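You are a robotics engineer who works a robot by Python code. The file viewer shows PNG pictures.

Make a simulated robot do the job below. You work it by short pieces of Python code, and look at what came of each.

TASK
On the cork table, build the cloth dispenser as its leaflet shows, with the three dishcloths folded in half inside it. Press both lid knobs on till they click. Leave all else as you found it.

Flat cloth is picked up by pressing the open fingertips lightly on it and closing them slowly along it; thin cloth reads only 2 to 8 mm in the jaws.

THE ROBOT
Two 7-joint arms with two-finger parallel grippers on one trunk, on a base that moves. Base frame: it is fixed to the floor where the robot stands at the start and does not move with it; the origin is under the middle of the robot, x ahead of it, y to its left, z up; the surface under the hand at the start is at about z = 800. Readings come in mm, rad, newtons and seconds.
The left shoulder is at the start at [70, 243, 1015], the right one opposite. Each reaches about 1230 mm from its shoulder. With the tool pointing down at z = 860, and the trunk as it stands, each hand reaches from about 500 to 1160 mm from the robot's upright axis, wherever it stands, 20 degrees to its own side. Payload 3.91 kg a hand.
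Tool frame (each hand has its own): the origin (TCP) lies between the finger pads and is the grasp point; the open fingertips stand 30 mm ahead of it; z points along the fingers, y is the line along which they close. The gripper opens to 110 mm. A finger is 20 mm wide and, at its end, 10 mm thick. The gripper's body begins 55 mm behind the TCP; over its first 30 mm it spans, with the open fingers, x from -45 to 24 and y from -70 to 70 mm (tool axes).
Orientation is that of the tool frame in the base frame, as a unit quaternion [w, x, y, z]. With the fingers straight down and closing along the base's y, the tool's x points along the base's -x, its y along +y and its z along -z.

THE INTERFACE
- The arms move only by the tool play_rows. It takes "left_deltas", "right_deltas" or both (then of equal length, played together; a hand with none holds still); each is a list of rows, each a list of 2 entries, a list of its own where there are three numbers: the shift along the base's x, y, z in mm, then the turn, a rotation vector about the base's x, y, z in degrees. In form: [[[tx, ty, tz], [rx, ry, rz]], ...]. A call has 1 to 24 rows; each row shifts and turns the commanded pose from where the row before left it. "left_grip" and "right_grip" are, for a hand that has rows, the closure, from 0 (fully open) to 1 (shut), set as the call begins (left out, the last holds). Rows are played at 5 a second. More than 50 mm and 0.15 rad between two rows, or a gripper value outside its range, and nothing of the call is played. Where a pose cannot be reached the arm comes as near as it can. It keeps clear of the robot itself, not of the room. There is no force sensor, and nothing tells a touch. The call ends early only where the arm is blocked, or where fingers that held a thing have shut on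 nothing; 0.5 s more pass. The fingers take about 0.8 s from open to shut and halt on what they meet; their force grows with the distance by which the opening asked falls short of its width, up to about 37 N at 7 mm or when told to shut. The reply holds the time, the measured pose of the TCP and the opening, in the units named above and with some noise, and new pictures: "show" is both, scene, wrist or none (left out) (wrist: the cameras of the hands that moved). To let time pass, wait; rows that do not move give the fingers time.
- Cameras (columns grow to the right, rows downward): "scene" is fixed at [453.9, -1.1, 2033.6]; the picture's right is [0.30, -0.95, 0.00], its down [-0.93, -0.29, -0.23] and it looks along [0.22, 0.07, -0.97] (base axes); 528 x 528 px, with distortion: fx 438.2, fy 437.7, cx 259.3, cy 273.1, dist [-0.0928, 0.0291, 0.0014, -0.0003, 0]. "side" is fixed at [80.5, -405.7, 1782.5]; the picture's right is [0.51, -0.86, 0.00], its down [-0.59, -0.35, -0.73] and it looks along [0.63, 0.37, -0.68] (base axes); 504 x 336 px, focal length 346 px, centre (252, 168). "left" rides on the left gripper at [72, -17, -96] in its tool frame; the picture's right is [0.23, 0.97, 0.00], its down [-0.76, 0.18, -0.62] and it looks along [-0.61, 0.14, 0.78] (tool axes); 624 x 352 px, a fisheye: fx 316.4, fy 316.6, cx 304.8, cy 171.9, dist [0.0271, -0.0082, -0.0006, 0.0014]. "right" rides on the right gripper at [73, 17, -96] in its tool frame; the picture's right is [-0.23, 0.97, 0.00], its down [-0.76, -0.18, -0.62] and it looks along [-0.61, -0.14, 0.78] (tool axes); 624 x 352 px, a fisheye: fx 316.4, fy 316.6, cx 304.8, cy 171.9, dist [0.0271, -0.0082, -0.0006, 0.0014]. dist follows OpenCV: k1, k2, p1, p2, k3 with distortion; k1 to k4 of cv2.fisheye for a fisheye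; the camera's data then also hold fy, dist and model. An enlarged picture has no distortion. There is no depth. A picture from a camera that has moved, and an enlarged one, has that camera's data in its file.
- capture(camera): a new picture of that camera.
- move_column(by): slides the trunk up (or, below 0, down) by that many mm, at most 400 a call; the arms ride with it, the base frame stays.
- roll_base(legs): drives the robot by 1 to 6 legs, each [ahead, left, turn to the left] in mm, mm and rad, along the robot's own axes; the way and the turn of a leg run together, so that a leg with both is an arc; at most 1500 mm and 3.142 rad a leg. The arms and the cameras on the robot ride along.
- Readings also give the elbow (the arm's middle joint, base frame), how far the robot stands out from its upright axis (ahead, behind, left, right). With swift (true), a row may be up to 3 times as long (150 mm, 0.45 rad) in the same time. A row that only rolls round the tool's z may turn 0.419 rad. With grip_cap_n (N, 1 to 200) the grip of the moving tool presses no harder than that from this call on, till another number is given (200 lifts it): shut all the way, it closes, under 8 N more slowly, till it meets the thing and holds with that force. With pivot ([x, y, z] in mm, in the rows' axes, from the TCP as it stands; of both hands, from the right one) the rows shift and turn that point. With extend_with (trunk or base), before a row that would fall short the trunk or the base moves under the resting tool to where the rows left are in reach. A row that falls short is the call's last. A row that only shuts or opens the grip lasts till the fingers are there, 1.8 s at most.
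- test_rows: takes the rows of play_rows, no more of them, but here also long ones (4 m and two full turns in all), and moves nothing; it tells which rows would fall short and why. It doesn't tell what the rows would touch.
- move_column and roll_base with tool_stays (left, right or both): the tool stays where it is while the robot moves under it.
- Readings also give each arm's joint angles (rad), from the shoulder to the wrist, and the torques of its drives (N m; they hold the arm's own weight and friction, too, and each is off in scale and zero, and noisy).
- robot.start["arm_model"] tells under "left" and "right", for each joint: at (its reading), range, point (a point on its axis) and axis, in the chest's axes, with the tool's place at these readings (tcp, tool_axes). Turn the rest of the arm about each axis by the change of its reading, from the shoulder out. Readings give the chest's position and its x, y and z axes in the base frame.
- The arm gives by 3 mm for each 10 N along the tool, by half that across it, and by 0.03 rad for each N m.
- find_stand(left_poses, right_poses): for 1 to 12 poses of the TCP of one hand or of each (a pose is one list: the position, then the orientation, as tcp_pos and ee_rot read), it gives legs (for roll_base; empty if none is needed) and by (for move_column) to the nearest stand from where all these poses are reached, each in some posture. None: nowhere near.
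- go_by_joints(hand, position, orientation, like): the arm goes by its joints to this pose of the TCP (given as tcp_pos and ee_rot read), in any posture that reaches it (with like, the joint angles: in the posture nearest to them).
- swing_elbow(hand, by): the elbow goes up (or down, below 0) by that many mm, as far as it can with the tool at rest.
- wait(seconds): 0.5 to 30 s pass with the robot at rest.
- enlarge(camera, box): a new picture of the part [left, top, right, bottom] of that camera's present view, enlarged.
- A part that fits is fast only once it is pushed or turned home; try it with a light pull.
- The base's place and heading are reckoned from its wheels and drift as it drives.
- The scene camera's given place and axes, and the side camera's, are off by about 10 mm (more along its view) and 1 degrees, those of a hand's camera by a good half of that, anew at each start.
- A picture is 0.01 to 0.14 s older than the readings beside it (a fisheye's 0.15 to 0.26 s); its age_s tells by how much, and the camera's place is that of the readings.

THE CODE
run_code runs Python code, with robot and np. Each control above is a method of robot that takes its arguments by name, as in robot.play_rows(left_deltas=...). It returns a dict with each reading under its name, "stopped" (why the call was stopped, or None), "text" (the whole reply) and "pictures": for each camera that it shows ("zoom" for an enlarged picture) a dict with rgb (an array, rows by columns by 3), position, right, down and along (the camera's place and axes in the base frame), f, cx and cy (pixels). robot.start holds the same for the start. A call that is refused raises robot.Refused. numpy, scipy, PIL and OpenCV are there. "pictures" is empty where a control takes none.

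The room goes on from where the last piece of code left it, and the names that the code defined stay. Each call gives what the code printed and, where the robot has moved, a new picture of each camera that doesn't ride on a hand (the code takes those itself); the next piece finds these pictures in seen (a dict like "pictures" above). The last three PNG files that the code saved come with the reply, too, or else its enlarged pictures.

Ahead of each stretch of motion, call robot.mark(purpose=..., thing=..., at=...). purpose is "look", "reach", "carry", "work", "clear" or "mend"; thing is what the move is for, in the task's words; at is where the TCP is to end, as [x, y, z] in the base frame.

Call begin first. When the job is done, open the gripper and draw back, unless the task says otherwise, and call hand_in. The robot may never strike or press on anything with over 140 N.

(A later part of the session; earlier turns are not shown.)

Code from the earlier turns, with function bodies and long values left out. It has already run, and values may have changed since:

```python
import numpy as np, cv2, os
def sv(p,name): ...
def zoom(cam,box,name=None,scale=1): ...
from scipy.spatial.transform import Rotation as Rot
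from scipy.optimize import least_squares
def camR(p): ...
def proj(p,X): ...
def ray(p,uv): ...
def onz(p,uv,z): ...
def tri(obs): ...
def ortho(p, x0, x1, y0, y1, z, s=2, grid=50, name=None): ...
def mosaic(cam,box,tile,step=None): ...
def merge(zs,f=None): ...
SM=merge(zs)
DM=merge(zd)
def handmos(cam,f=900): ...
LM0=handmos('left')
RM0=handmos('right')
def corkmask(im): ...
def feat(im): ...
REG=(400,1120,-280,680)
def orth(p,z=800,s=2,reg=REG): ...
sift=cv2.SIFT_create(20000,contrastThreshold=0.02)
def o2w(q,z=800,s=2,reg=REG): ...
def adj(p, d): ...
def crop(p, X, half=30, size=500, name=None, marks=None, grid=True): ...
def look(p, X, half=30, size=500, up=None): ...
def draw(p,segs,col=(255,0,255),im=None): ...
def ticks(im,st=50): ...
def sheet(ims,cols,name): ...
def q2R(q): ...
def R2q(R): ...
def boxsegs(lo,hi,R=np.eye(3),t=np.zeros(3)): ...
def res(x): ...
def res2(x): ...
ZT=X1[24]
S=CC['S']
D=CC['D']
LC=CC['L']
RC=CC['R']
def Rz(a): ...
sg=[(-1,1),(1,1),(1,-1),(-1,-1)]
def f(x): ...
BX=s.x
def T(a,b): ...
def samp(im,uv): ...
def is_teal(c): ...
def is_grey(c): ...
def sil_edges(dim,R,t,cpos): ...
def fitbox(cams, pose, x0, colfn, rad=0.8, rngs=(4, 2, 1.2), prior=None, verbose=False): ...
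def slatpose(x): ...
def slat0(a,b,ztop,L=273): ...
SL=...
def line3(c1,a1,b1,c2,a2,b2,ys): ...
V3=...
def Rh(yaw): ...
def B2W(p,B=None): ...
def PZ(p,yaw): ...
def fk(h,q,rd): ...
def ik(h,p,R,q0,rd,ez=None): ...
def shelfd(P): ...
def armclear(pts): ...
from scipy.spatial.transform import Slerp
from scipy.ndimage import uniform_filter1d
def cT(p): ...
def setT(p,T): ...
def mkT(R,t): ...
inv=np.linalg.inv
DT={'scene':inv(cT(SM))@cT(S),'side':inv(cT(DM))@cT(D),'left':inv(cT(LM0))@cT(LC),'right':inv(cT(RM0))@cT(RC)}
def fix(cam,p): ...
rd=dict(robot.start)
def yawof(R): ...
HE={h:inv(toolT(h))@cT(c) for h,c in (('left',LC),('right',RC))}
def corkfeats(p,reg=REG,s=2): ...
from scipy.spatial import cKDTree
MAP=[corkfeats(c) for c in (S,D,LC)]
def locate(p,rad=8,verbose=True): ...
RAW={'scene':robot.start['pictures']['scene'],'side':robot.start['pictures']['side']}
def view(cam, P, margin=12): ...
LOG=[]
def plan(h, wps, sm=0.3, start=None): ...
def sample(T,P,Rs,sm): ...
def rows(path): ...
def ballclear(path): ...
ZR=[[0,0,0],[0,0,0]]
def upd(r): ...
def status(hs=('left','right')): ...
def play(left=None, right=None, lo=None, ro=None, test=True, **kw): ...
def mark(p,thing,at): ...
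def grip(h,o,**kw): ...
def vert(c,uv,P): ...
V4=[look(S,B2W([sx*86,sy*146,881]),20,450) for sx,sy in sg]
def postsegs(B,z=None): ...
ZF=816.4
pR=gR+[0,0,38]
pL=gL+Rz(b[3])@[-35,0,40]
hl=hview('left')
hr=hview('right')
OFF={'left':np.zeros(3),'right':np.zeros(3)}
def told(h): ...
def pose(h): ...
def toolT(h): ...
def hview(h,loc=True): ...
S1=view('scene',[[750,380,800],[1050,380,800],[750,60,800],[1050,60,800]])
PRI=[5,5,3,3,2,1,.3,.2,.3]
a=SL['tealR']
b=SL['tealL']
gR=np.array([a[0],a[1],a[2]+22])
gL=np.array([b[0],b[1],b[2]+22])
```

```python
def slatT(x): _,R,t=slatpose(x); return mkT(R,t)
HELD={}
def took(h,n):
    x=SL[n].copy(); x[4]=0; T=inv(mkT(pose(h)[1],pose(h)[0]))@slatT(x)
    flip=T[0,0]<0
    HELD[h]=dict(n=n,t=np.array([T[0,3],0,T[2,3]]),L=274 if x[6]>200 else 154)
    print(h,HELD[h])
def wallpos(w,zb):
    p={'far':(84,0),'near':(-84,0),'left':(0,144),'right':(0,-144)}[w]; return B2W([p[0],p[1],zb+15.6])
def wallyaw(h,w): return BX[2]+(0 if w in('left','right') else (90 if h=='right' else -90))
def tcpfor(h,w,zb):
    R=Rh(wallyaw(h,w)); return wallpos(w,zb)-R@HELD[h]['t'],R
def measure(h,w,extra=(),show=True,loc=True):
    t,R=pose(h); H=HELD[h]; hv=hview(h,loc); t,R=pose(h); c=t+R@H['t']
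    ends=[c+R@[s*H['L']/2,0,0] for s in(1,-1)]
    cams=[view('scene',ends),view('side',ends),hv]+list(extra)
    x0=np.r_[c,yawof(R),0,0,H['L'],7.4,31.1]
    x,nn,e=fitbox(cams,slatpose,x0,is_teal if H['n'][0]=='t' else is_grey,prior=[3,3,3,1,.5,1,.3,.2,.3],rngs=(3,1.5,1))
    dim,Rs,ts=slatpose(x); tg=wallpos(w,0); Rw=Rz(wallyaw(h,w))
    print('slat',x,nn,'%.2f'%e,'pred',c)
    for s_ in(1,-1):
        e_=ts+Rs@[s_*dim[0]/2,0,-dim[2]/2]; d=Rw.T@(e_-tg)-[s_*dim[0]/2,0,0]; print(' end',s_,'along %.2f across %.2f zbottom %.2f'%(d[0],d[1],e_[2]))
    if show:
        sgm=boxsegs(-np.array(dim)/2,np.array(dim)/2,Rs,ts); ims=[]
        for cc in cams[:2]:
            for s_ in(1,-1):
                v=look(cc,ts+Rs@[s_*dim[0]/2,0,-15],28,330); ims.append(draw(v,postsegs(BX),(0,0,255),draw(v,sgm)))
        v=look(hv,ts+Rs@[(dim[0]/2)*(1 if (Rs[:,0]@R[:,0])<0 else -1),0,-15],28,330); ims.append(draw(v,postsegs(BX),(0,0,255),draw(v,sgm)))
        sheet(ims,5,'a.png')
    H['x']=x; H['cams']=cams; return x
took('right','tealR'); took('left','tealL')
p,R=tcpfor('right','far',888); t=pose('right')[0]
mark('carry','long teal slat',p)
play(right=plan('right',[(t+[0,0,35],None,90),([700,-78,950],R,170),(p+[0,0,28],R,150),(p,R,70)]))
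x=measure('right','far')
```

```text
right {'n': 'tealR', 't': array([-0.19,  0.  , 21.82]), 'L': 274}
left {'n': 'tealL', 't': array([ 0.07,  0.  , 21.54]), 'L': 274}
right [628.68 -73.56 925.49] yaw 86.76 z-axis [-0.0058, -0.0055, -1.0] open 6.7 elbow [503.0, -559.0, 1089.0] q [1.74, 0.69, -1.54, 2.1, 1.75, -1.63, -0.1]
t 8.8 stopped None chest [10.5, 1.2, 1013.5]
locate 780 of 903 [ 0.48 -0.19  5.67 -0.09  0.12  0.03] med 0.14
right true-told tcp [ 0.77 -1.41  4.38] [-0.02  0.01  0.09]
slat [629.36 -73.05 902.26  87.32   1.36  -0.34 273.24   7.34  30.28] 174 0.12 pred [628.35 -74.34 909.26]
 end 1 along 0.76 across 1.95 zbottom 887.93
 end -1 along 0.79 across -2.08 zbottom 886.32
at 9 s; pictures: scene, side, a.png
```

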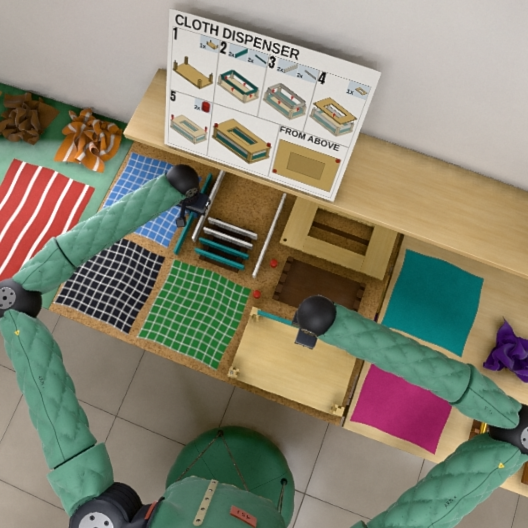

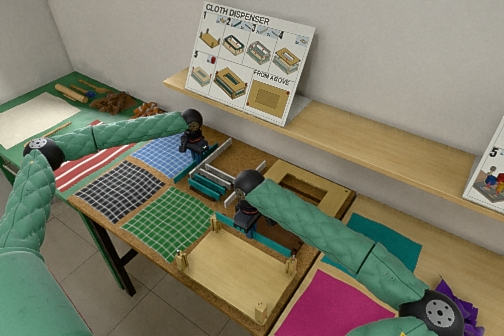

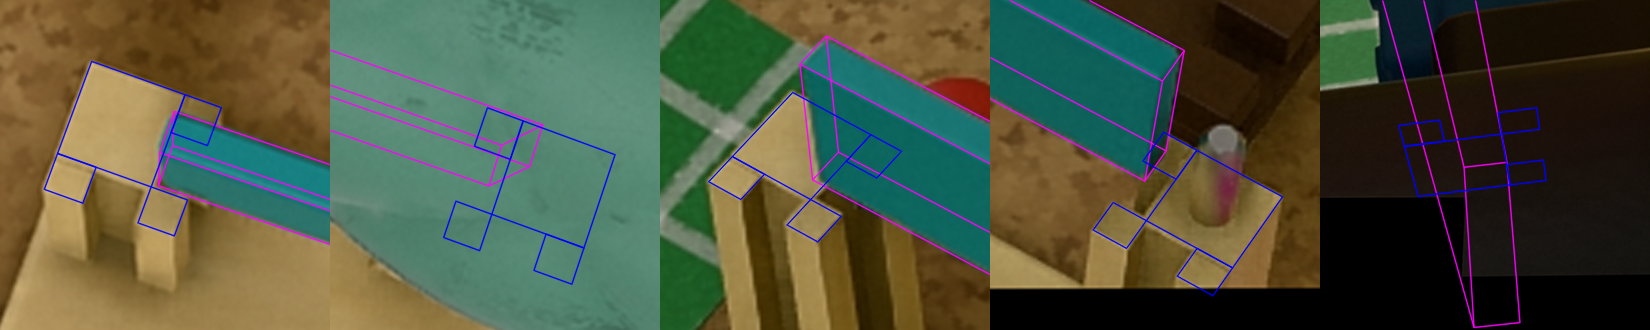

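```python
S2=view('scene',[[440,130,800],[400,-240,800],[850,130,800],[850,-240,800]])
ALLM=[('S',corkfeats(S)),('D',corkfeats(D)),('L',corkfeats(LC)),('S',corkfeats(S1)),('R',corkfeats(RC))]
MAP=[]
for i,(ki,(W,de)) in enumerate(ALLM[:4]):
    ok=np.zeros(len(W),bool)
    for kj,(W2,d2) in ALLM:
        if kj==ki: continue
        nb=cKDTree(W2[:,:2]).query_ball_point(W[:,:2],0.6)
        for a_,js in enumerate(nb):
            if js and np.linalg.norm(d2[js]-de[a_],axis=1).min()<200: ok[a_]=True
    MAP.append((W[ok],de[ok])); print(ki,len(W),ok.sum())
im=ortho(S,*REG,ZT,1,0)
for W,_ in MAP:
    for w in W: im[int(REG[1]-w[0]),int(REG[3]-w[1])]=(0,255,255)
sv(im,'b.png')
LOG.pop(); OFF['right']=np.array([1,-.56,-1.2])
x=measure('right','far')
```

```text
S 10292 3509
D 8369 2840
L 8140 3659
S 6686 2332
locate 759 of 785 [ 0.43 -0.18  5.65 -0.09  0.12  0.03] med 0.12
right true-told tcp [ 0.75 -1.4   4.37] [-0.02 -0.    0.09]
slat [629.31 -73.07 902.37  87.31   1.43  -0.32 273.3    7.34  30.23] 172 0.12 pred [628.33 -74.33 909.25]
 end 1 along 0.73 across 1.99 zbottom 888.02
 end -1 along 0.77 across -1.97 zbottom 886.49
at 9 s; pictures: b.png, a.png
```

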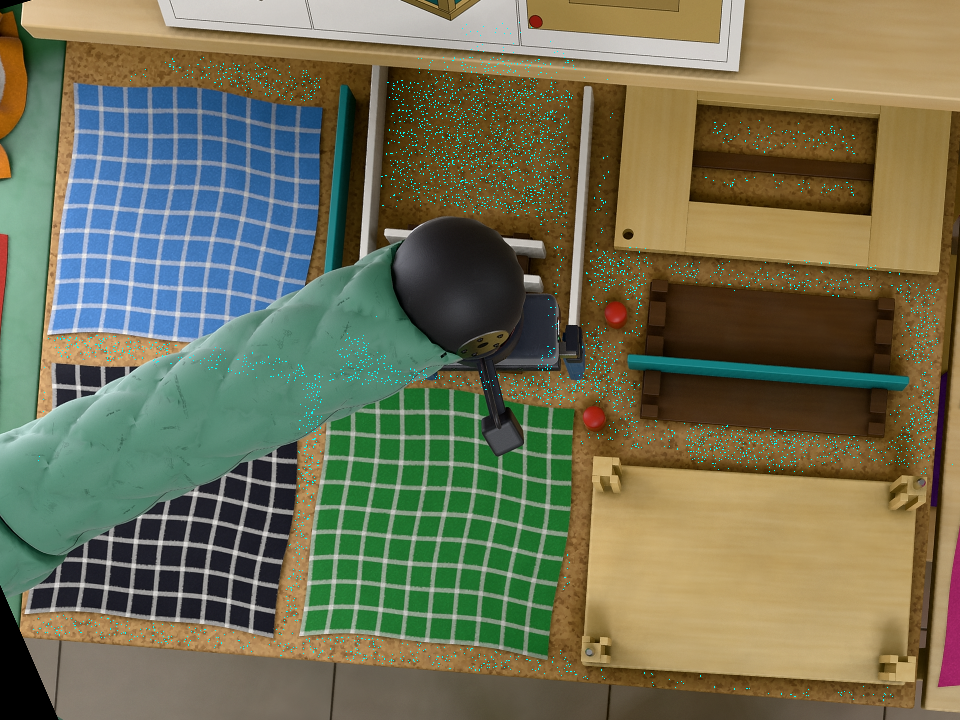

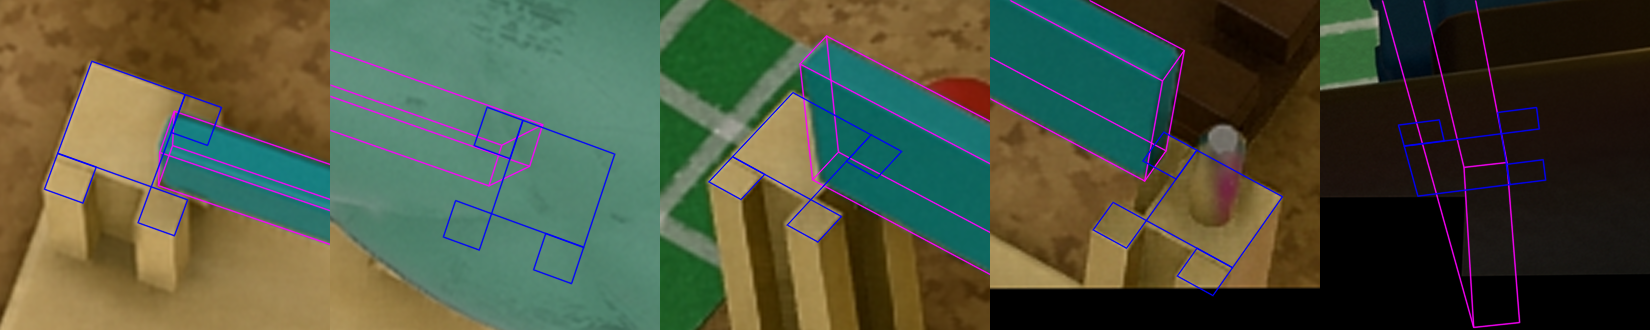

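```python
def wait(s=0.5): upd(robot.wait(seconds=s))
LOG.pop(); OFF['right']=np.array([1,-.56,-1.2])
wait(); status()
x=measure('right','far')
```

```text
left [885.24 339.56 835.28] yaw -4.82 z-axis [-0.0038, 0.0042, -1.0] open 6.7 elbow [460.0, 617.0, 1051.0] q [1.67, 0.83, -1.69, 1.5, 1.64, -1.54, 0.58]
right [628.7  -73.56 925.7 ] yaw 86.76 z-axis [-0.0058, -0.0055, -1.0] open 6.7 elbow [503.0, -560.0, 1089.0] q [1.74, 0.69, -1.54, 2.1, 1.75, -1.63, -0.1]
t 9.3 stopped None chest [10.4, 1.2, 1013.5]
locate 941 of 971 [-0.06  0.27  1.09 -0.06  0.05  0.02] med 0.12
right true-told tcp [ 0.41 -0.98 -0.11] [ 0.02 -0.08  0.08]
slat [628.38 -73.46 904.02  86.82   1.04   0.45 274.1    7.33  30.44] 169 0.06 pred [627.99 -73.91 904.97]
 end 1 along 0.10 across 1.63 zbottom 887.72
 end -1 along 0.11 across -0.01 zbottom 889.89
at 9 s; pictures: scene, side, a.png
```

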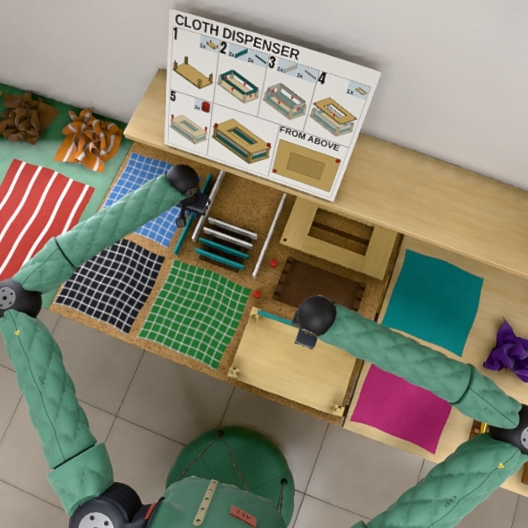

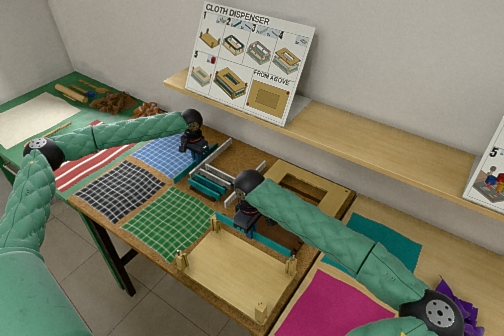

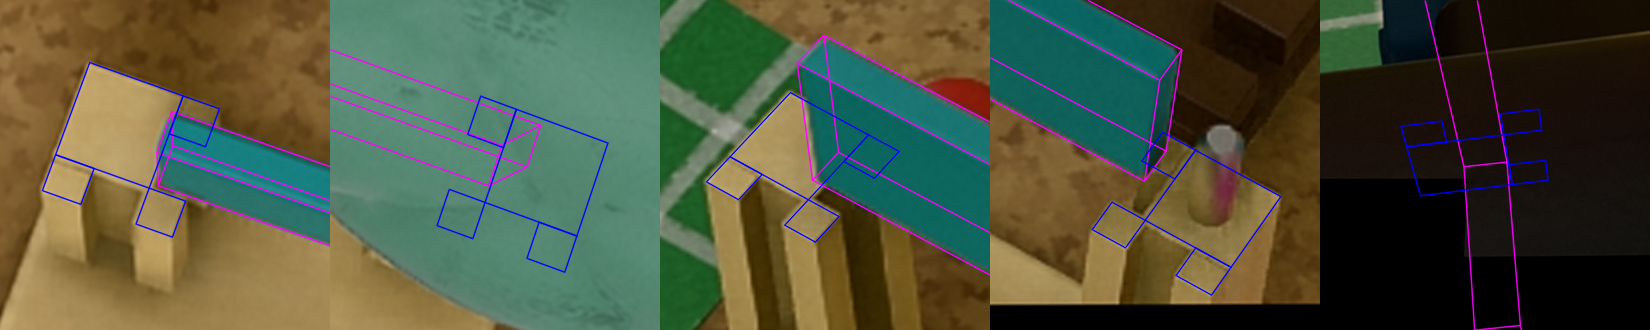

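```python
def sethold(h):
    H=HELD[h]; x=H['x']; T=inv(toolT(h))@slatT(x); Rr=T[:3,:3]
    ex=Rr[:,0]; ey=np.array([0,1.,0])*np.sign(Rr[1,1]); ey=ey-ex*(ey@ex); ey/=np.linalg.norm(ey)
    T[:3,:3]=np.c_[ex,ey,np.cross(ex,ey)]; H['T']=T
def errs(h,w):
    H=HELD[h]; T=toolT(h)@H['T']; tg=wallpos(w,0); Rw=Rz(wallyaw(h,w)); o=[]
    for s_ in(1,-1):
        e_=(T@[s_*H['L']/2,0,-15.5,1])[:3]; d=Rw.T@(e_-tg); d[0]-=np.sign(d[0])*H['L']/2; o.append([d[0],d[1],e_[2]])
    o=np.array(o); print('ends along/across/z',o[0],o[1]); return o
def goal(h,w,zb):
    H=HELD[h]; T=mkT(Rz(wallyaw(h,w)),wallpos(w,zb-0.1))@inv(H['T']); return T[:3,3]+OFF[h],T[:3,:3]
def step(h,p,R,n=2,**kw):
    t,R0=pose(h); rv=np.degrees(Rot.from_matrix(R@R0.T).as_rotvec())
    return play(**{h:[[[float(v) for v in (p-t)/n],[float(v) for v in rv/n]]]*n},test=False,**kw)
sethold('right'); errs('right','far')
p,R=goal('right','far',883.5); mark('carry','long teal slat',goal('right','far',ZF)[0])
step('right',p,R,2); errs('right','far')
```

```text
ends along/across/z [  0.09   1.44 887.43] [  0.11  -0.2  889.6 ]
right [628.61 -74.28 921.89] yaw 86.27 z-axis [0.0073, 0.0068, -1.0] open 6.7 elbow [502.0, -562.0, 1085.0] q [1.73, 0.7, -1.54, 2.11, 1.73, -1.62, -0.09]
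t 10.1 stopped None chest [10.4, 1.1, 1013.5]
ends along/across/z [  0.33  -0.72 884.33] [  0.33  -0.03 882.91]
at 10 s; pictures: scene, side
```

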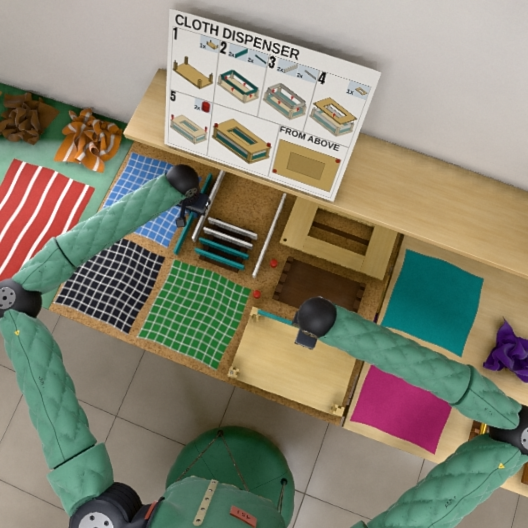

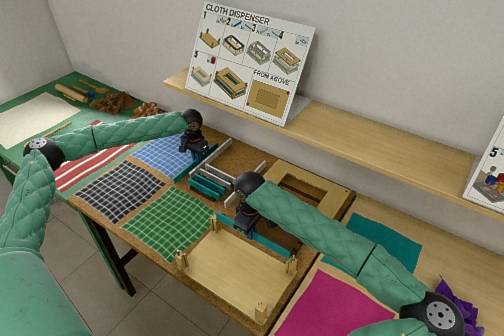

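```python
def nudge(h,w,zb,n=3,gain=1.0,rot=True):
    # move to bottom height zb, correcting position and yaw only
    H=HELD[h]; T=toolT(h)@H['T']; c=T[:3,3]; d=wallpos(w,zb-.1)-c; d[:2]*=gain
    dy=(wallyaw(h,w)-np.degrees(np.arctan2(T[1,0],T[0,0]))+90)%180-90
    f=np.r_[1.,np.zeros(n-1)]; zz=np.r_[.5,np.ones(n-2),.5] if n>2 else np.ones(n); zz/=zz.sum()
    return play(**{h:[[[float(d[0]*f[i]),float(d[1]*f[i]),float(d[2]*zz[i])],[0,0,float(dy*gain*f[i]) if rot else 0]] for i in range(n)]},test=False)
nudge('right','far',874,3,0.8); errs('right','far')
def endsview(h,w,name='a.png'):
    H=HELD[h]; T=toolT(h)@H['T']; ends=[(T@[s*H['L']/2,0,0,1])[:3] for s in(1,-1)]
    sgm=boxsegs([-H['L']/2,-3.7,-15.6],[H['L']/2,3.7,15.6],T[:3,:3],T[:3,3]); ims=[]
    for cam in('scene','side'):
        c=view(cam,ends)
        for e in ends:
            v=look(c,[e[0],e[1],max(e[2],865)],32,380); ims.append(draw(v,postsegs(BX),(0,0,255),draw(v,sgm)))
    sheet(ims,4,name)
endsview('right','far')
```

```text
right [628.31 -74.18 911.89] yaw 86.27 z-axis [0.0058, 0.0055, -1.0] open 6.7 elbow [502.0, -563.0, 1083.0] q [1.73, 0.7, -1.55, 2.11, 1.72, -1.6, -0.09]
t 10.9 stopped None chest [10.4, 1.2, 1013.7]
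ends along/across/z [  0.35  -0.36 874.13] [  0.36   0.33 873.11]
at 11 s; pictures: scene, side, a.png
```

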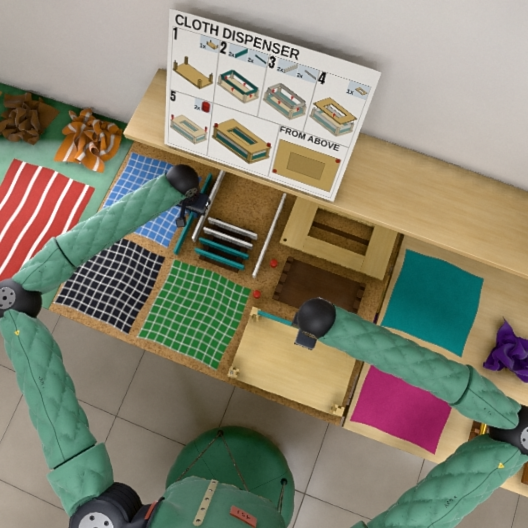

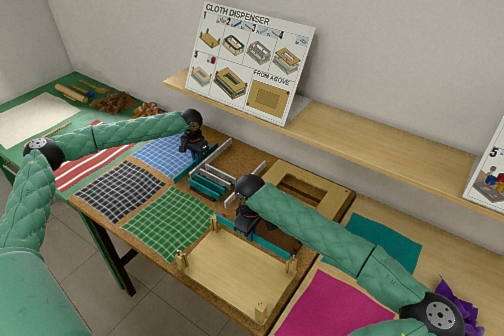

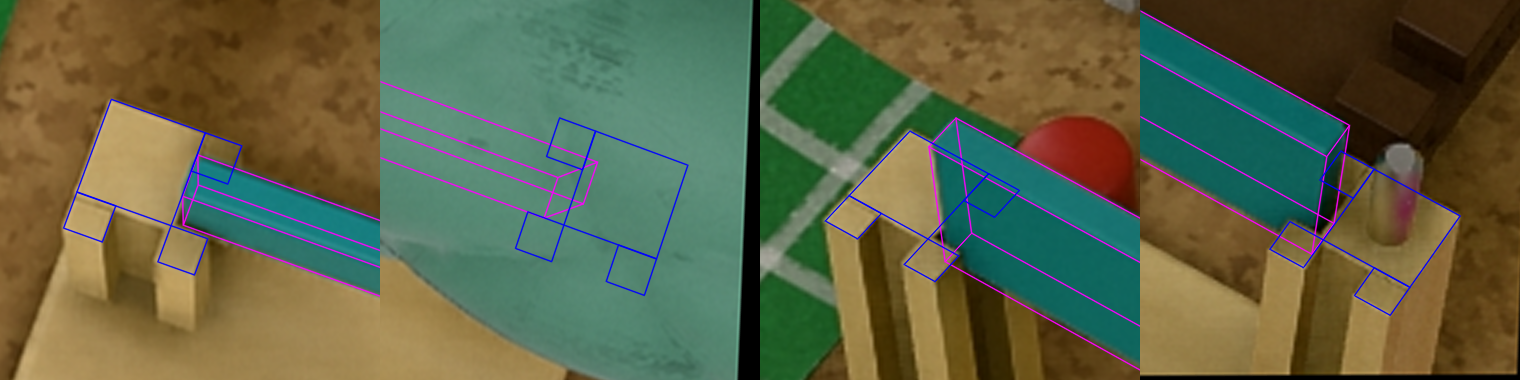

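```python
def seat(h,w,zb):
    mark('work',('long' if HELD[h]['L']>200 else 'short')+(' teal' if HELD[h]['n'][0]=='t' else ' grey')+' slat',goal(h,w,zb)[0])
    T=toolT(h)@HELD[h]['T']; n=int(np.ceil((T[2,3]-15.6-zb)/14))+1
    nudge(h,w,zb-0.4,max(n,3),0.5,rot=False); return errs(h,w)
e=seat('right','far',ZF)
assert np.abs(e[:,2]-ZF).max()<2
t=pose('right')[0]; PARK=np.array([540.,-400,1000])
mark('clear','long teal slat',t); grip('right',24)
p,R=tcpfor('left','near',888); tl=pose('left')[0]; u=Rz(SL['tealL'][3])@[1,0,0]
mark('carry','long teal slat',p)
play(right=plan('right',[(t+[0,0,45],None,130),([610,-130,975],None,220),(PARK,BX[2]+90,220)]),
     left=plan('left',[(tl+[0,0,8],None,60),(tl-30*u+[0,0,26],None,130),(tl-95*u+[0,0,72],None,200),([600,130,968],-60,230),(p+[0,0,34],R,200),(p,R,80)]))
wait(); PR=hview('right')
x=measure('left','near',extra=[PR]); sethold('left'); errs('left','near')
```

```text
right [628.21 -74.38 854.69] yaw 86.43 z-axis [0.0057, 0.0027, -1.0] open 6.7 elbow [505.0, -563.0, 1054.0] q [1.66, 0.7, -1.6, 2.13, 1.63, -1.55, -0.09]
t 12.5 stopped None chest [10.4, 1.3, 1015.3]
ends along/across/z [  0.04   0.11 816.55] [  0.04   0.03 816.3 ]
right [628.61 -74.98 854.29] yaw 86.44 z-axis [0.0043, 0.0013, -1.0] open 23.7 elbow [505.0, -563.0, 1054.0] q [1.66, 0.7, -1.6, 2.12, 1.63, -1.56, -0.09]
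t 13.3 stopped None chest [10.4, 1.1, 1015.1]
left [460.64 -62.84 925.68] yaw -93.40 z-axis [-0.0028, 0.0001, -1.0] open 6.7 elbow [567.0, 428.0, 1125.0] q [1.78, 0.42, -1.52, 2.29, 1.8, -1.55, 0.24]
right [ 539.71 -399.78  999.99] yaw 86.44 z-axis [0.0029, 0.0027, -1.0] open 23.7 elbow [217.0, -762.0, 1059.0] q [1.83, 1.35, -1.44, 2.25, 1.85, -1.82, -0.57]
t 18.7 stopped None chest [7.9, -3.1, 1014.0]
locate 407 of 416 [ 0.4   0.47  0.04 -0.07  0.08  0.02] med 0.11
right true-told tcp [ 0.15 -1.17 -0.08] [ 0.03 -0.11 -0.06]
locate 257 of 263 [-0.18  1.55  1.64 -0.15 -0.02 -0.03] med 0.13
left true-told tcp [0.79 1.19 0.12] [-0.07 -0.05 -0.06]
slat [461.44 -61.97 904.56 -93.52  -0.85  -0.39 274.08   7.36  30.94] 161 0.10 pred [461.23 -61.93 905.78]
 end 1 along -1.33 across -0.08 zbottom 890.03
 end -1 along -1.33 across -0.10 zbottom 888.17
ends along/across/z [ -1.33   0.11 890.  ] [ -1.33   0.08 888.13]
at 19 s; pictures: scene, side, a.png
```

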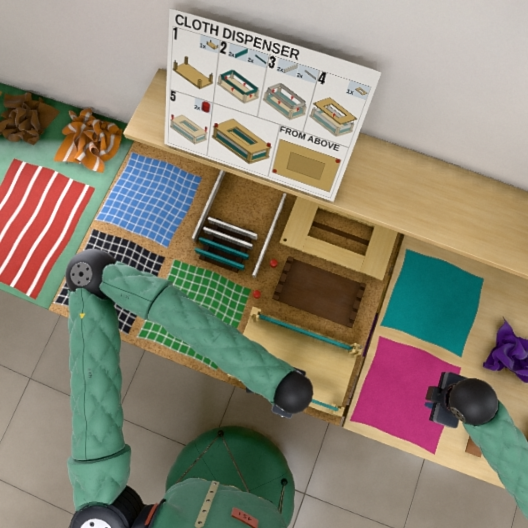

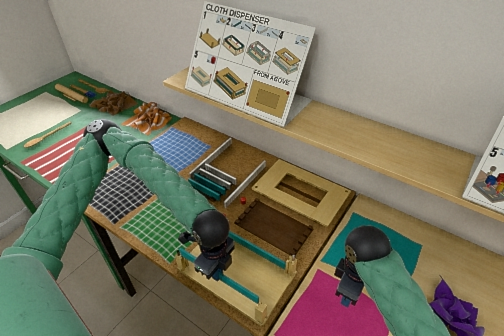

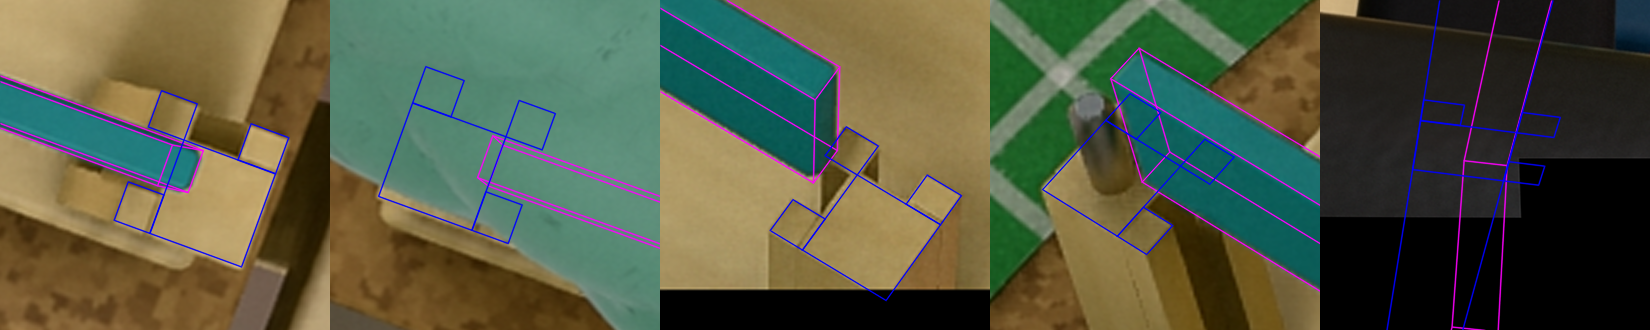

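```python
def insert(h,w,zb):
    nm=('long' if HELD[h]['L']>200 else 'short')+(' teal' if HELD[h]['n'][0]=='t' else ' grey')+' slat'
    mark('carry',nm,goal(h,w,zb)[0])
    nudge(h,w,884,2); e=errs(h,w)
    assert np.abs(e[:,:2]).max()<0.95,'not lined up'
    nudge(h,w,873,2,0.7); e=errs(h,w)
    assert np.abs(e[:,2].mean()-873)<1.2 and abs(e[0,2]-e[1,2])<3.5,'not entering'
    e=seat(h,w,zb); assert np.abs(e[:,2]-zb).max()<2.2,'not seated'
insert('left','near',ZF); wait(); endsview('left','near')
```

```text
left [460.69 -63.01 922.52] yaw -93.40 z-axis [-0.0028, 0.0001, -1.0] open 6.7 elbow [569.0, 426.0, 1122.0] q [1.78, 0.41, -1.52, 2.29, 1.79, -1.54, 0.25]
t 19.8 stopped None chest [7.9, -3.4, 1014.0]
ends along/across/z [ -0.3   -0.43 885.2 ] [ -0.29  -0.46 883.33]
left [461.09 -63.91 911.32] yaw -93.40 z-axis [-0.0028, 0.0001, -1.0] open 6.7 elbow [571.0, 425.0, 1115.0] q [1.76, 0.41, -1.54, 2.29, 1.77, -1.54, 0.25]
t 20.5 stopped None chest [7.9, -3.2, 1014.0]
ends along/across/z [  0.58   0.02 874.  ] [  0.58  -0.   872.13]
left [460.99 -63.81 854.52] yaw -93.49 z-axis [-0.0013, 0.0043, -1.0] open 6.7 elbow [578.1, 421.0, 1079.0] q [1.7, 0.4, -1.61, 2.31, 1.66, -1.51, 0.27]
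t 22.3 stopped None chest [7.7, -3.4, 1014.1]
ends along/across/z [  0.32  -0.23 816.61] [  0.32   0.14 815.93]
at 23 s; pictures: scene, side, a.png
```

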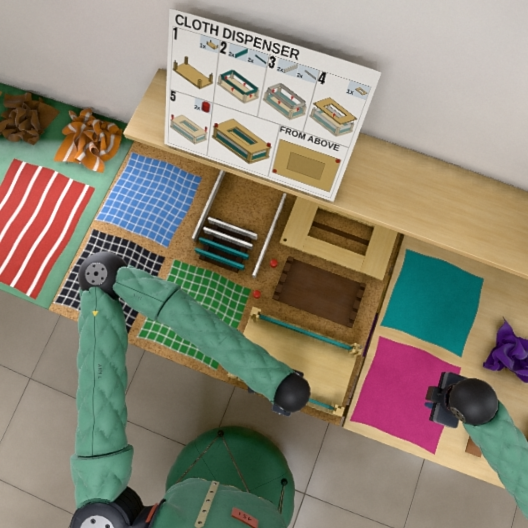

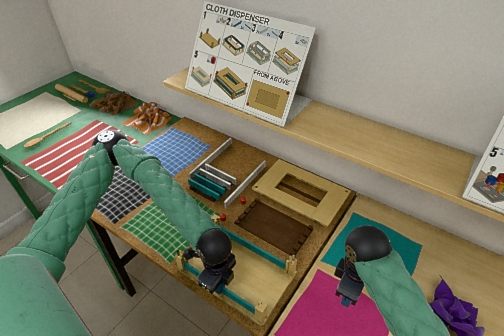

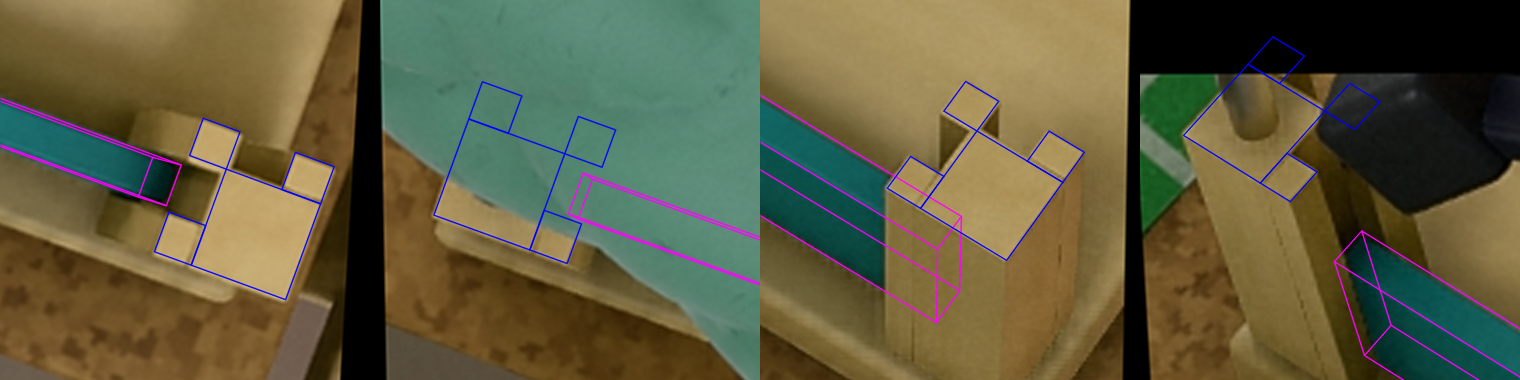

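```python
def sname(n): return ('long' if SL[n][6]>200 else 'short')+(' teal' if n[0]=='t' else ' grey')+' slat'
def release(h):
    mark('clear',sname(HELD[h]['n']),pose(h)[0]); grip(h,24)
def fetch_short(n,off=(0.3,0.5,-0.9)):
    h='left'; t=pose(h)[0]; a=SL[n]; g=np.array([a[0],a[1],a[2]+22]); yw=a[3]-180
    old=OFF[h].copy(); OFF[h]=np.array(off,float); t=pose(h)[0]
    mark('reach',sname(n),g)
    back=max(0,g[0]-815)
    up=[t[0],t[1],max(t[2]+45,925)]
    mid=t+(g-t)*0.22; mid[2]=955
    play(left=plan(h,[(up,None,150),(mid,Rh(yawof(pose(h)[1])*.8+yw*.2),220),(g+[-25-back,-20,92],yw,230),(g+[-back*.35,0,46-back*.1],yw,150),(g+[0,0,24],yw,90),(g,yw,70)]))
    d=pose(h)[0]-g; assert np.abs(d).max()<2.5,d
    grip(h,0); assert 5<rd['left_gripper_width']<9; took(h,n)
def carry_short(w):
    h='left'; t=pose(h)[0]; p,R=tcpfor(h,w,888); mark('carry',sname(HELD[h]['n']),p); back=max(0,t[0]-815)
    y1=yawof(pose(h)[1]); y2=yawof(R); m=t+(p-t)*.45; m[2]=965
    play(left=plan(h,[(t+[0,0,20],None,70),(t+[-back*.2,0,42],None,110),(t+[-30-back,-15,75],y1+8,180),(m,y1*.4+y2*.6,230),(p+[0,0,34],R,220),(p,R,80)]))
    wait(); measure(h,w,extra=[hview('right')] if w=='right' else []); sethold(h); return errs(h,w)
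release('left'); fetch_short('ts1'); carry_short('right')
```

```text
left [460.69 -63.61 854.12] yaw -93.89 z-axis [-0.0001, -0.0028, -1.0] open 23.7 elbow [577.0, 423.0, 1078.0] q [1.7, 0.41, -1.6, 2.31, 1.66, -1.5, 0.26]
t 23.4 stopped None chest [7.9, -3.3, 1014.0]
left [767.4 218.5 842. ] yaw -94.46 z-axis [-0.0015, -0.0014, -1.0] open 23.7 elbow [458.0, 620.0, 1037.1] q [1.64, 0.84, -1.61, 1.84, 1.61, -1.57, -0.65]
t 27.4 stopped None chest [8.2, -1.4, 1011.9]
left [768.  218.7 841.6] yaw -94.46 z-axis [-0.0028, 0.0001, -1.0] open 6.7 elbow [459.0, 619.0, 1037.0] q [1.64, 0.84, -1.61, 1.84, 1.61, -1.57, -0.65]
t 28.2 stopped None chest [8.2, -1.3, 1011.9]
left {'n': 'ts1', 't': array([-0.01,  0.  , 21.72]), 'L': 154}
left [ 536.4 -212.4  925.2] yaw -3.55 z-axis [-0.002, 0.0001, -1.0] open 6.7 elbow [591.0, 288.0, 1157.0] q [1.84, 0.15, -1.61, 1.94, 1.81, -1.48, 1.71]
t 32.7 stopped None chest [8.1, -4.7, 1014.7]
locate 389 of 399 [ 0.6   1.09 -0.05 -0.1   0.06  0.  ] med 0.12
right true-told tcp [ 0.12 -0.79 -0.17] [ 0.   -0.13 -0.06]
locate 338 of 348 [-0.6  -0.26  1.02 -0.03 -0.04 -0.03] med 0.16
left true-told tcp [-0.16  0.23  0.18] [ 0.01 -0.04 -0.11]
slat [ 536.91 -212.04  903.62   -3.52   -0.11    0.25  153.94    7.7    30.96] 162 0.11 pred [ 536.11 -212.27  904.45]
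 end 1 along 0.62 across 0.26 zbottom 887.81
 end -1 along 0.62 across 0.25 zbottom 888.47
ends along/across/z [  0.62   0.29 887.79] [  0.62   0.28 888.46]
at 33 s; pictures: scene, side, a.png
```

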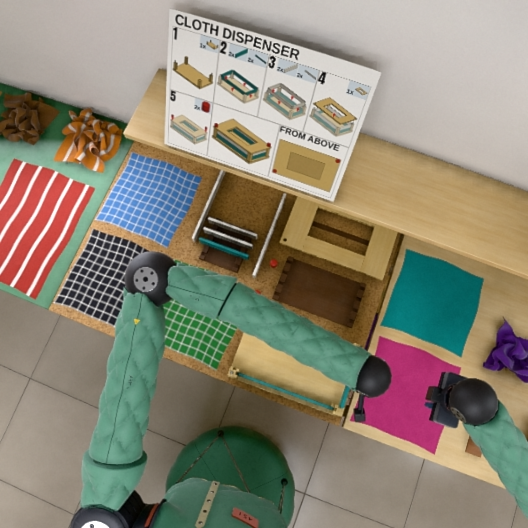

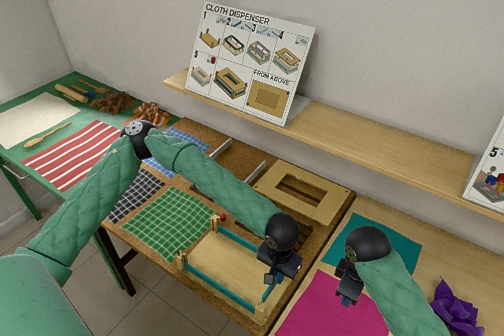

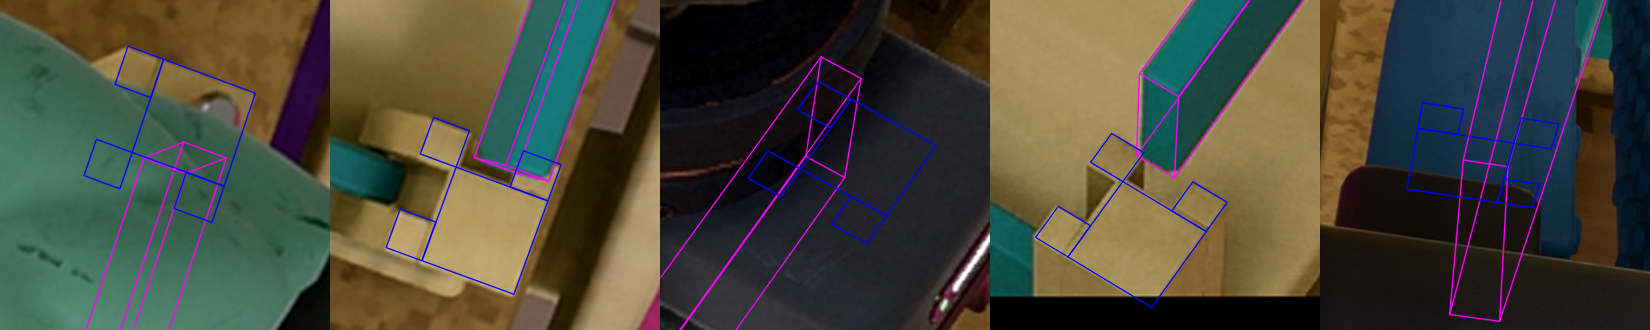

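```python
insert('left','right',ZF); endsview('left','right','b.png')
release('left'); fetch_short('ts2'); carry_short('left')
```

```text
left [ 534.94 -212.17  922.28] yaw -3.55 z-axis [-0.002, 0.0001, -1.0] open 6.7 elbow [592.0, 288.0, 1155.0] q [1.83, 0.15, -1.61, 1.94, 1.81, -1.48, 1.71]
t 34.0 stopped None chest [8.2, -4.6, 1014.7]
ends along/across/z [ -0.59   0.32 883.89] [ -0.58   0.31 884.56]
left [ 535.64 -212.37  910.68] yaw -3.55 z-axis [-0.004, 0.0001, -1.0] open 6.7 elbow [594.0, 287.0, 1148.0] q [1.82, 0.15, -1.62, 1.94, 1.79, -1.47, 1.71]
t 34.6 stopped None chest [8.3, -4.5, 1014.7]
ends along/across/z [  0.05   0.16 872.14] [  0.05   0.15 873.11]
left [ 534.94 -212.37  854.48] yaw -3.55 z-axis [0.0, 0.0, -1.0] open 6.7 elbow [600.0, 282.0, 1120.0] q [1.78, 0.14, -1.68, 1.96, 1.72, -1.42, 1.73]
t 36.2 stopped None chest [8.1, -4.5, 1013.7]
ends along/across/z [ -0.5    0.12 816.25] [ -0.5    0.11 816.6 ]
left [ 535.54 -212.47  854.38] yaw -3.55 z-axis [0.0001, 0.002, -1.0] open 23.7 elbow [600.0, 282.0, 1120.0] q [1.78, 0.14, -1.68, 1.96, 1.72, -1.42, 1.73]
t 36.9 stopped None chest [8.2, -4.5, 1013.6]
left [801.1 216.2 842.6] yaw -94.62 z-axis [-0.0001, -0.0028, -1.0] open 23.7 elbow [474.0, 604.0, 1037.0] q [1.62, 0.8, -1.59, 1.75, 1.6, -1.57, -0.7]
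t 41.6 stopped None chest [8.2, -1.4, 1017.7]
left [800.9 216.  842.1] yaw -94.62 z-axis [-0.0028, 0.0001, -1.0] open 6.7 elbow [474.0, 603.0, 1037.0] q [1.62, 0.8, -1.6, 1.75, 1.6, -1.57, -0.7]
t 42.1 stopped None chest [8.4, -1.4, 1017.6]
left {'n': 'ts2', 't': array([-0.01,  0.  , 22.17]), 'L': 154}
left [554.1  74.8 926.7] yaw -3.78 z-axis [-0.0039, 0.0041, -1.0] open 6.7 elbow [487.0, 573.0, 1120.0] q [1.82, 0.72, -1.6, 2.25, 1.8, -1.56, 1.46]
t 46.0 stopped None chest [7.7, -2.0, 1014.1]
locate 1178 of 1200 [-0.24 -0.27  1.02 -0.02  0.   -0.01] med 0.11
left true-told tcp [-0.04  0.16  0.  ] [ 0.04 -0.03 -0.03]
slat [554.65  75.12 900.64  -3.87  -0.24   0.27 153.74   7.29  31.2 ] 117 0.06 pred [553.79  74.75 905.53]
 end 1 along 0.67 across -0.54 zbottom 884.68
 end -1 along 0.68 across 0.39 zbottom 885.40
ends along/across/z [  0.68  -0.41 884.78] [  0.68   0.51 885.5 ]
at 47 s; pictures: scene, side, b.png, a.png
```

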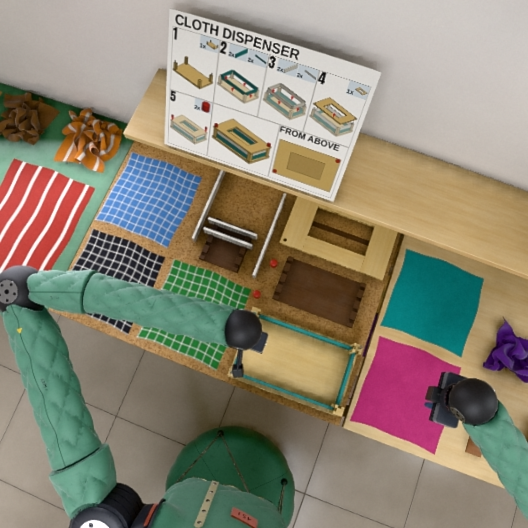

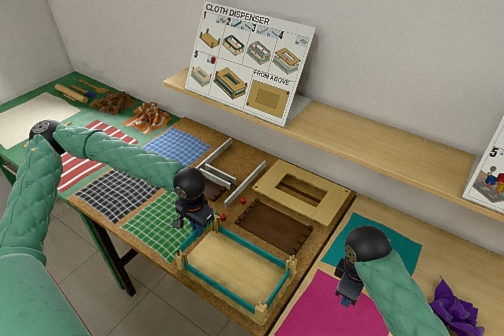

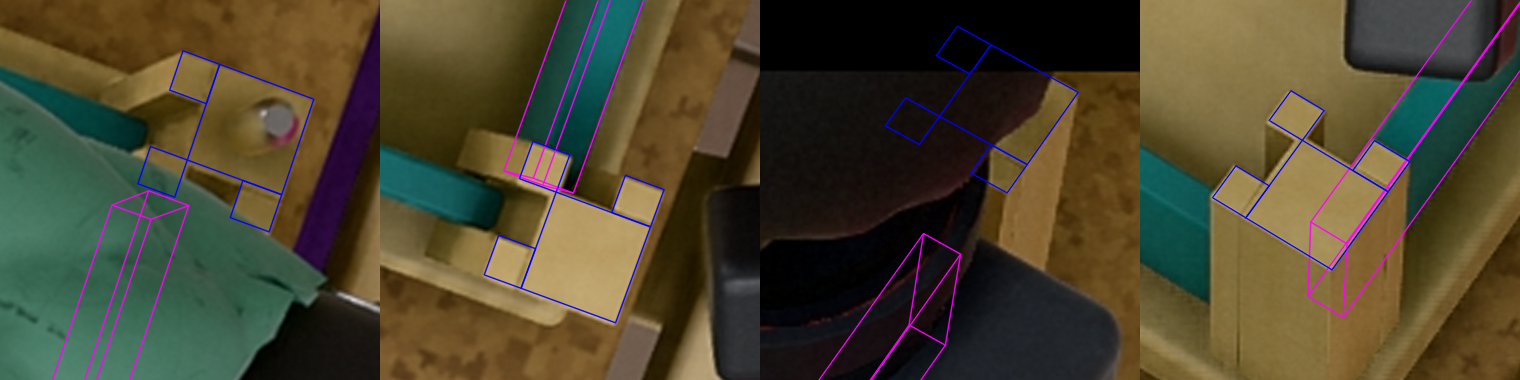

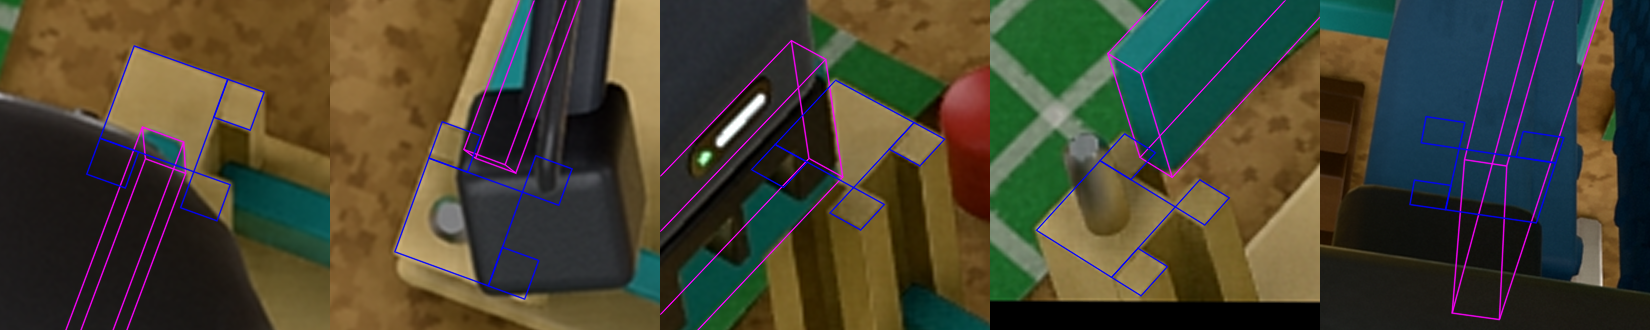

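```python
h='left';w='left'
mark('carry','short teal slat',goal(h,w,ZF)[0])
nudge(h,w,883,2,0.6); e=errs(h,w); assert np.abs(e[:,:2]).max()<0.95
nudge(h,w,873,2,0.5); e=errs(h,w); assert np.abs(e[:,2].mean()-873)<1.2
e=seat(h,w,ZF); wait(); endsview(h,w)
S1=view('scene',[[750,380,800],[1050,380,800],[750,60,800],[1050,60,800]]); D1=view('side',[[750,330,800],[1080,330,830],[750,90,800],[1050,90,830]])
for n in ('greyA','greyB','gs1','gs2'):
    x0=SL[n].copy(); x,nn,e=fitbox([S1,D1],slatpose,x0,is_grey,prior=PRI,rngs=(3,1.2)); print(n,x,nn,'%.2f'%e,x[:4]-x0[:4])
sv(D1,'b.png')
```

```text
left [553.16  74.16 924.8 ] yaw -3.32 z-axis [0.0022, 0.0079, -1.0] open 6.7 elbow [487.0, 572.0, 1120.0] q [1.82, 0.72, -1.61, 2.26, 1.79, -1.56, 1.47]
t 47.2 stopped None chest [7.6, -2.1, 1014.1]
ends along/across/z [  0.25  -0.15 882.34] [  0.25  -0.46 882.15]
left [553.16  74.86 915.3 ] yaw -3.32 z-axis [0.0042, 0.0079, -1.0] open 6.7 elbow [488.0, 573.0, 1115.0] q [1.81, 0.72, -1.61, 2.26, 1.77, -1.55, 1.48]
t 48.0 stopped None chest [7.7, -2.1, 1014.1]
ends along/across/z [  0.3    0.55 872.99] [  0.3    0.24 872.5 ]
left [553.56  74.76 858.9 ] yaw -3.32 z-axis [0.0041, 0.0019, -1.0] open 6.7 elbow [493.0, 573.0, 1086.0] q [1.75, 0.72, -1.67, 2.28, 1.67, -1.5, 1.48]
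t 49.5 stopped None chest [7.8, -2.0, 1014.0]
ends along/across/z [  0.71   0.22 816.6 ] [  0.71  -0.09 816.08]
greyA [883.52  99.2  813.93  -3.89  -0.38  -0.08 273.3    7.8   30.59] 216 0.07 [ 0.17  0.01 -0.04 -0.04]
greyB [940.45 303.42 813.78  -3.73  -1.13   0.07 273.82   7.48  30.47] 194 0.08 [-0.25 -0.02  0.3   0.01]
gs1 [835.49 213.25 819.9   85.34   1.11   0.21 153.89   7.15  31.09] 223 0.05 [-0.03  0.03 -0.01  0.02]
gs2 [869.35 210.55 819.89  85.24   1.11   0.34 154.11   7.13  30.87] 207 0.07 [-0.05 -0.01  0.04 -0.06]
at 50 s; pictures: scene, side, a.png, b.png
```

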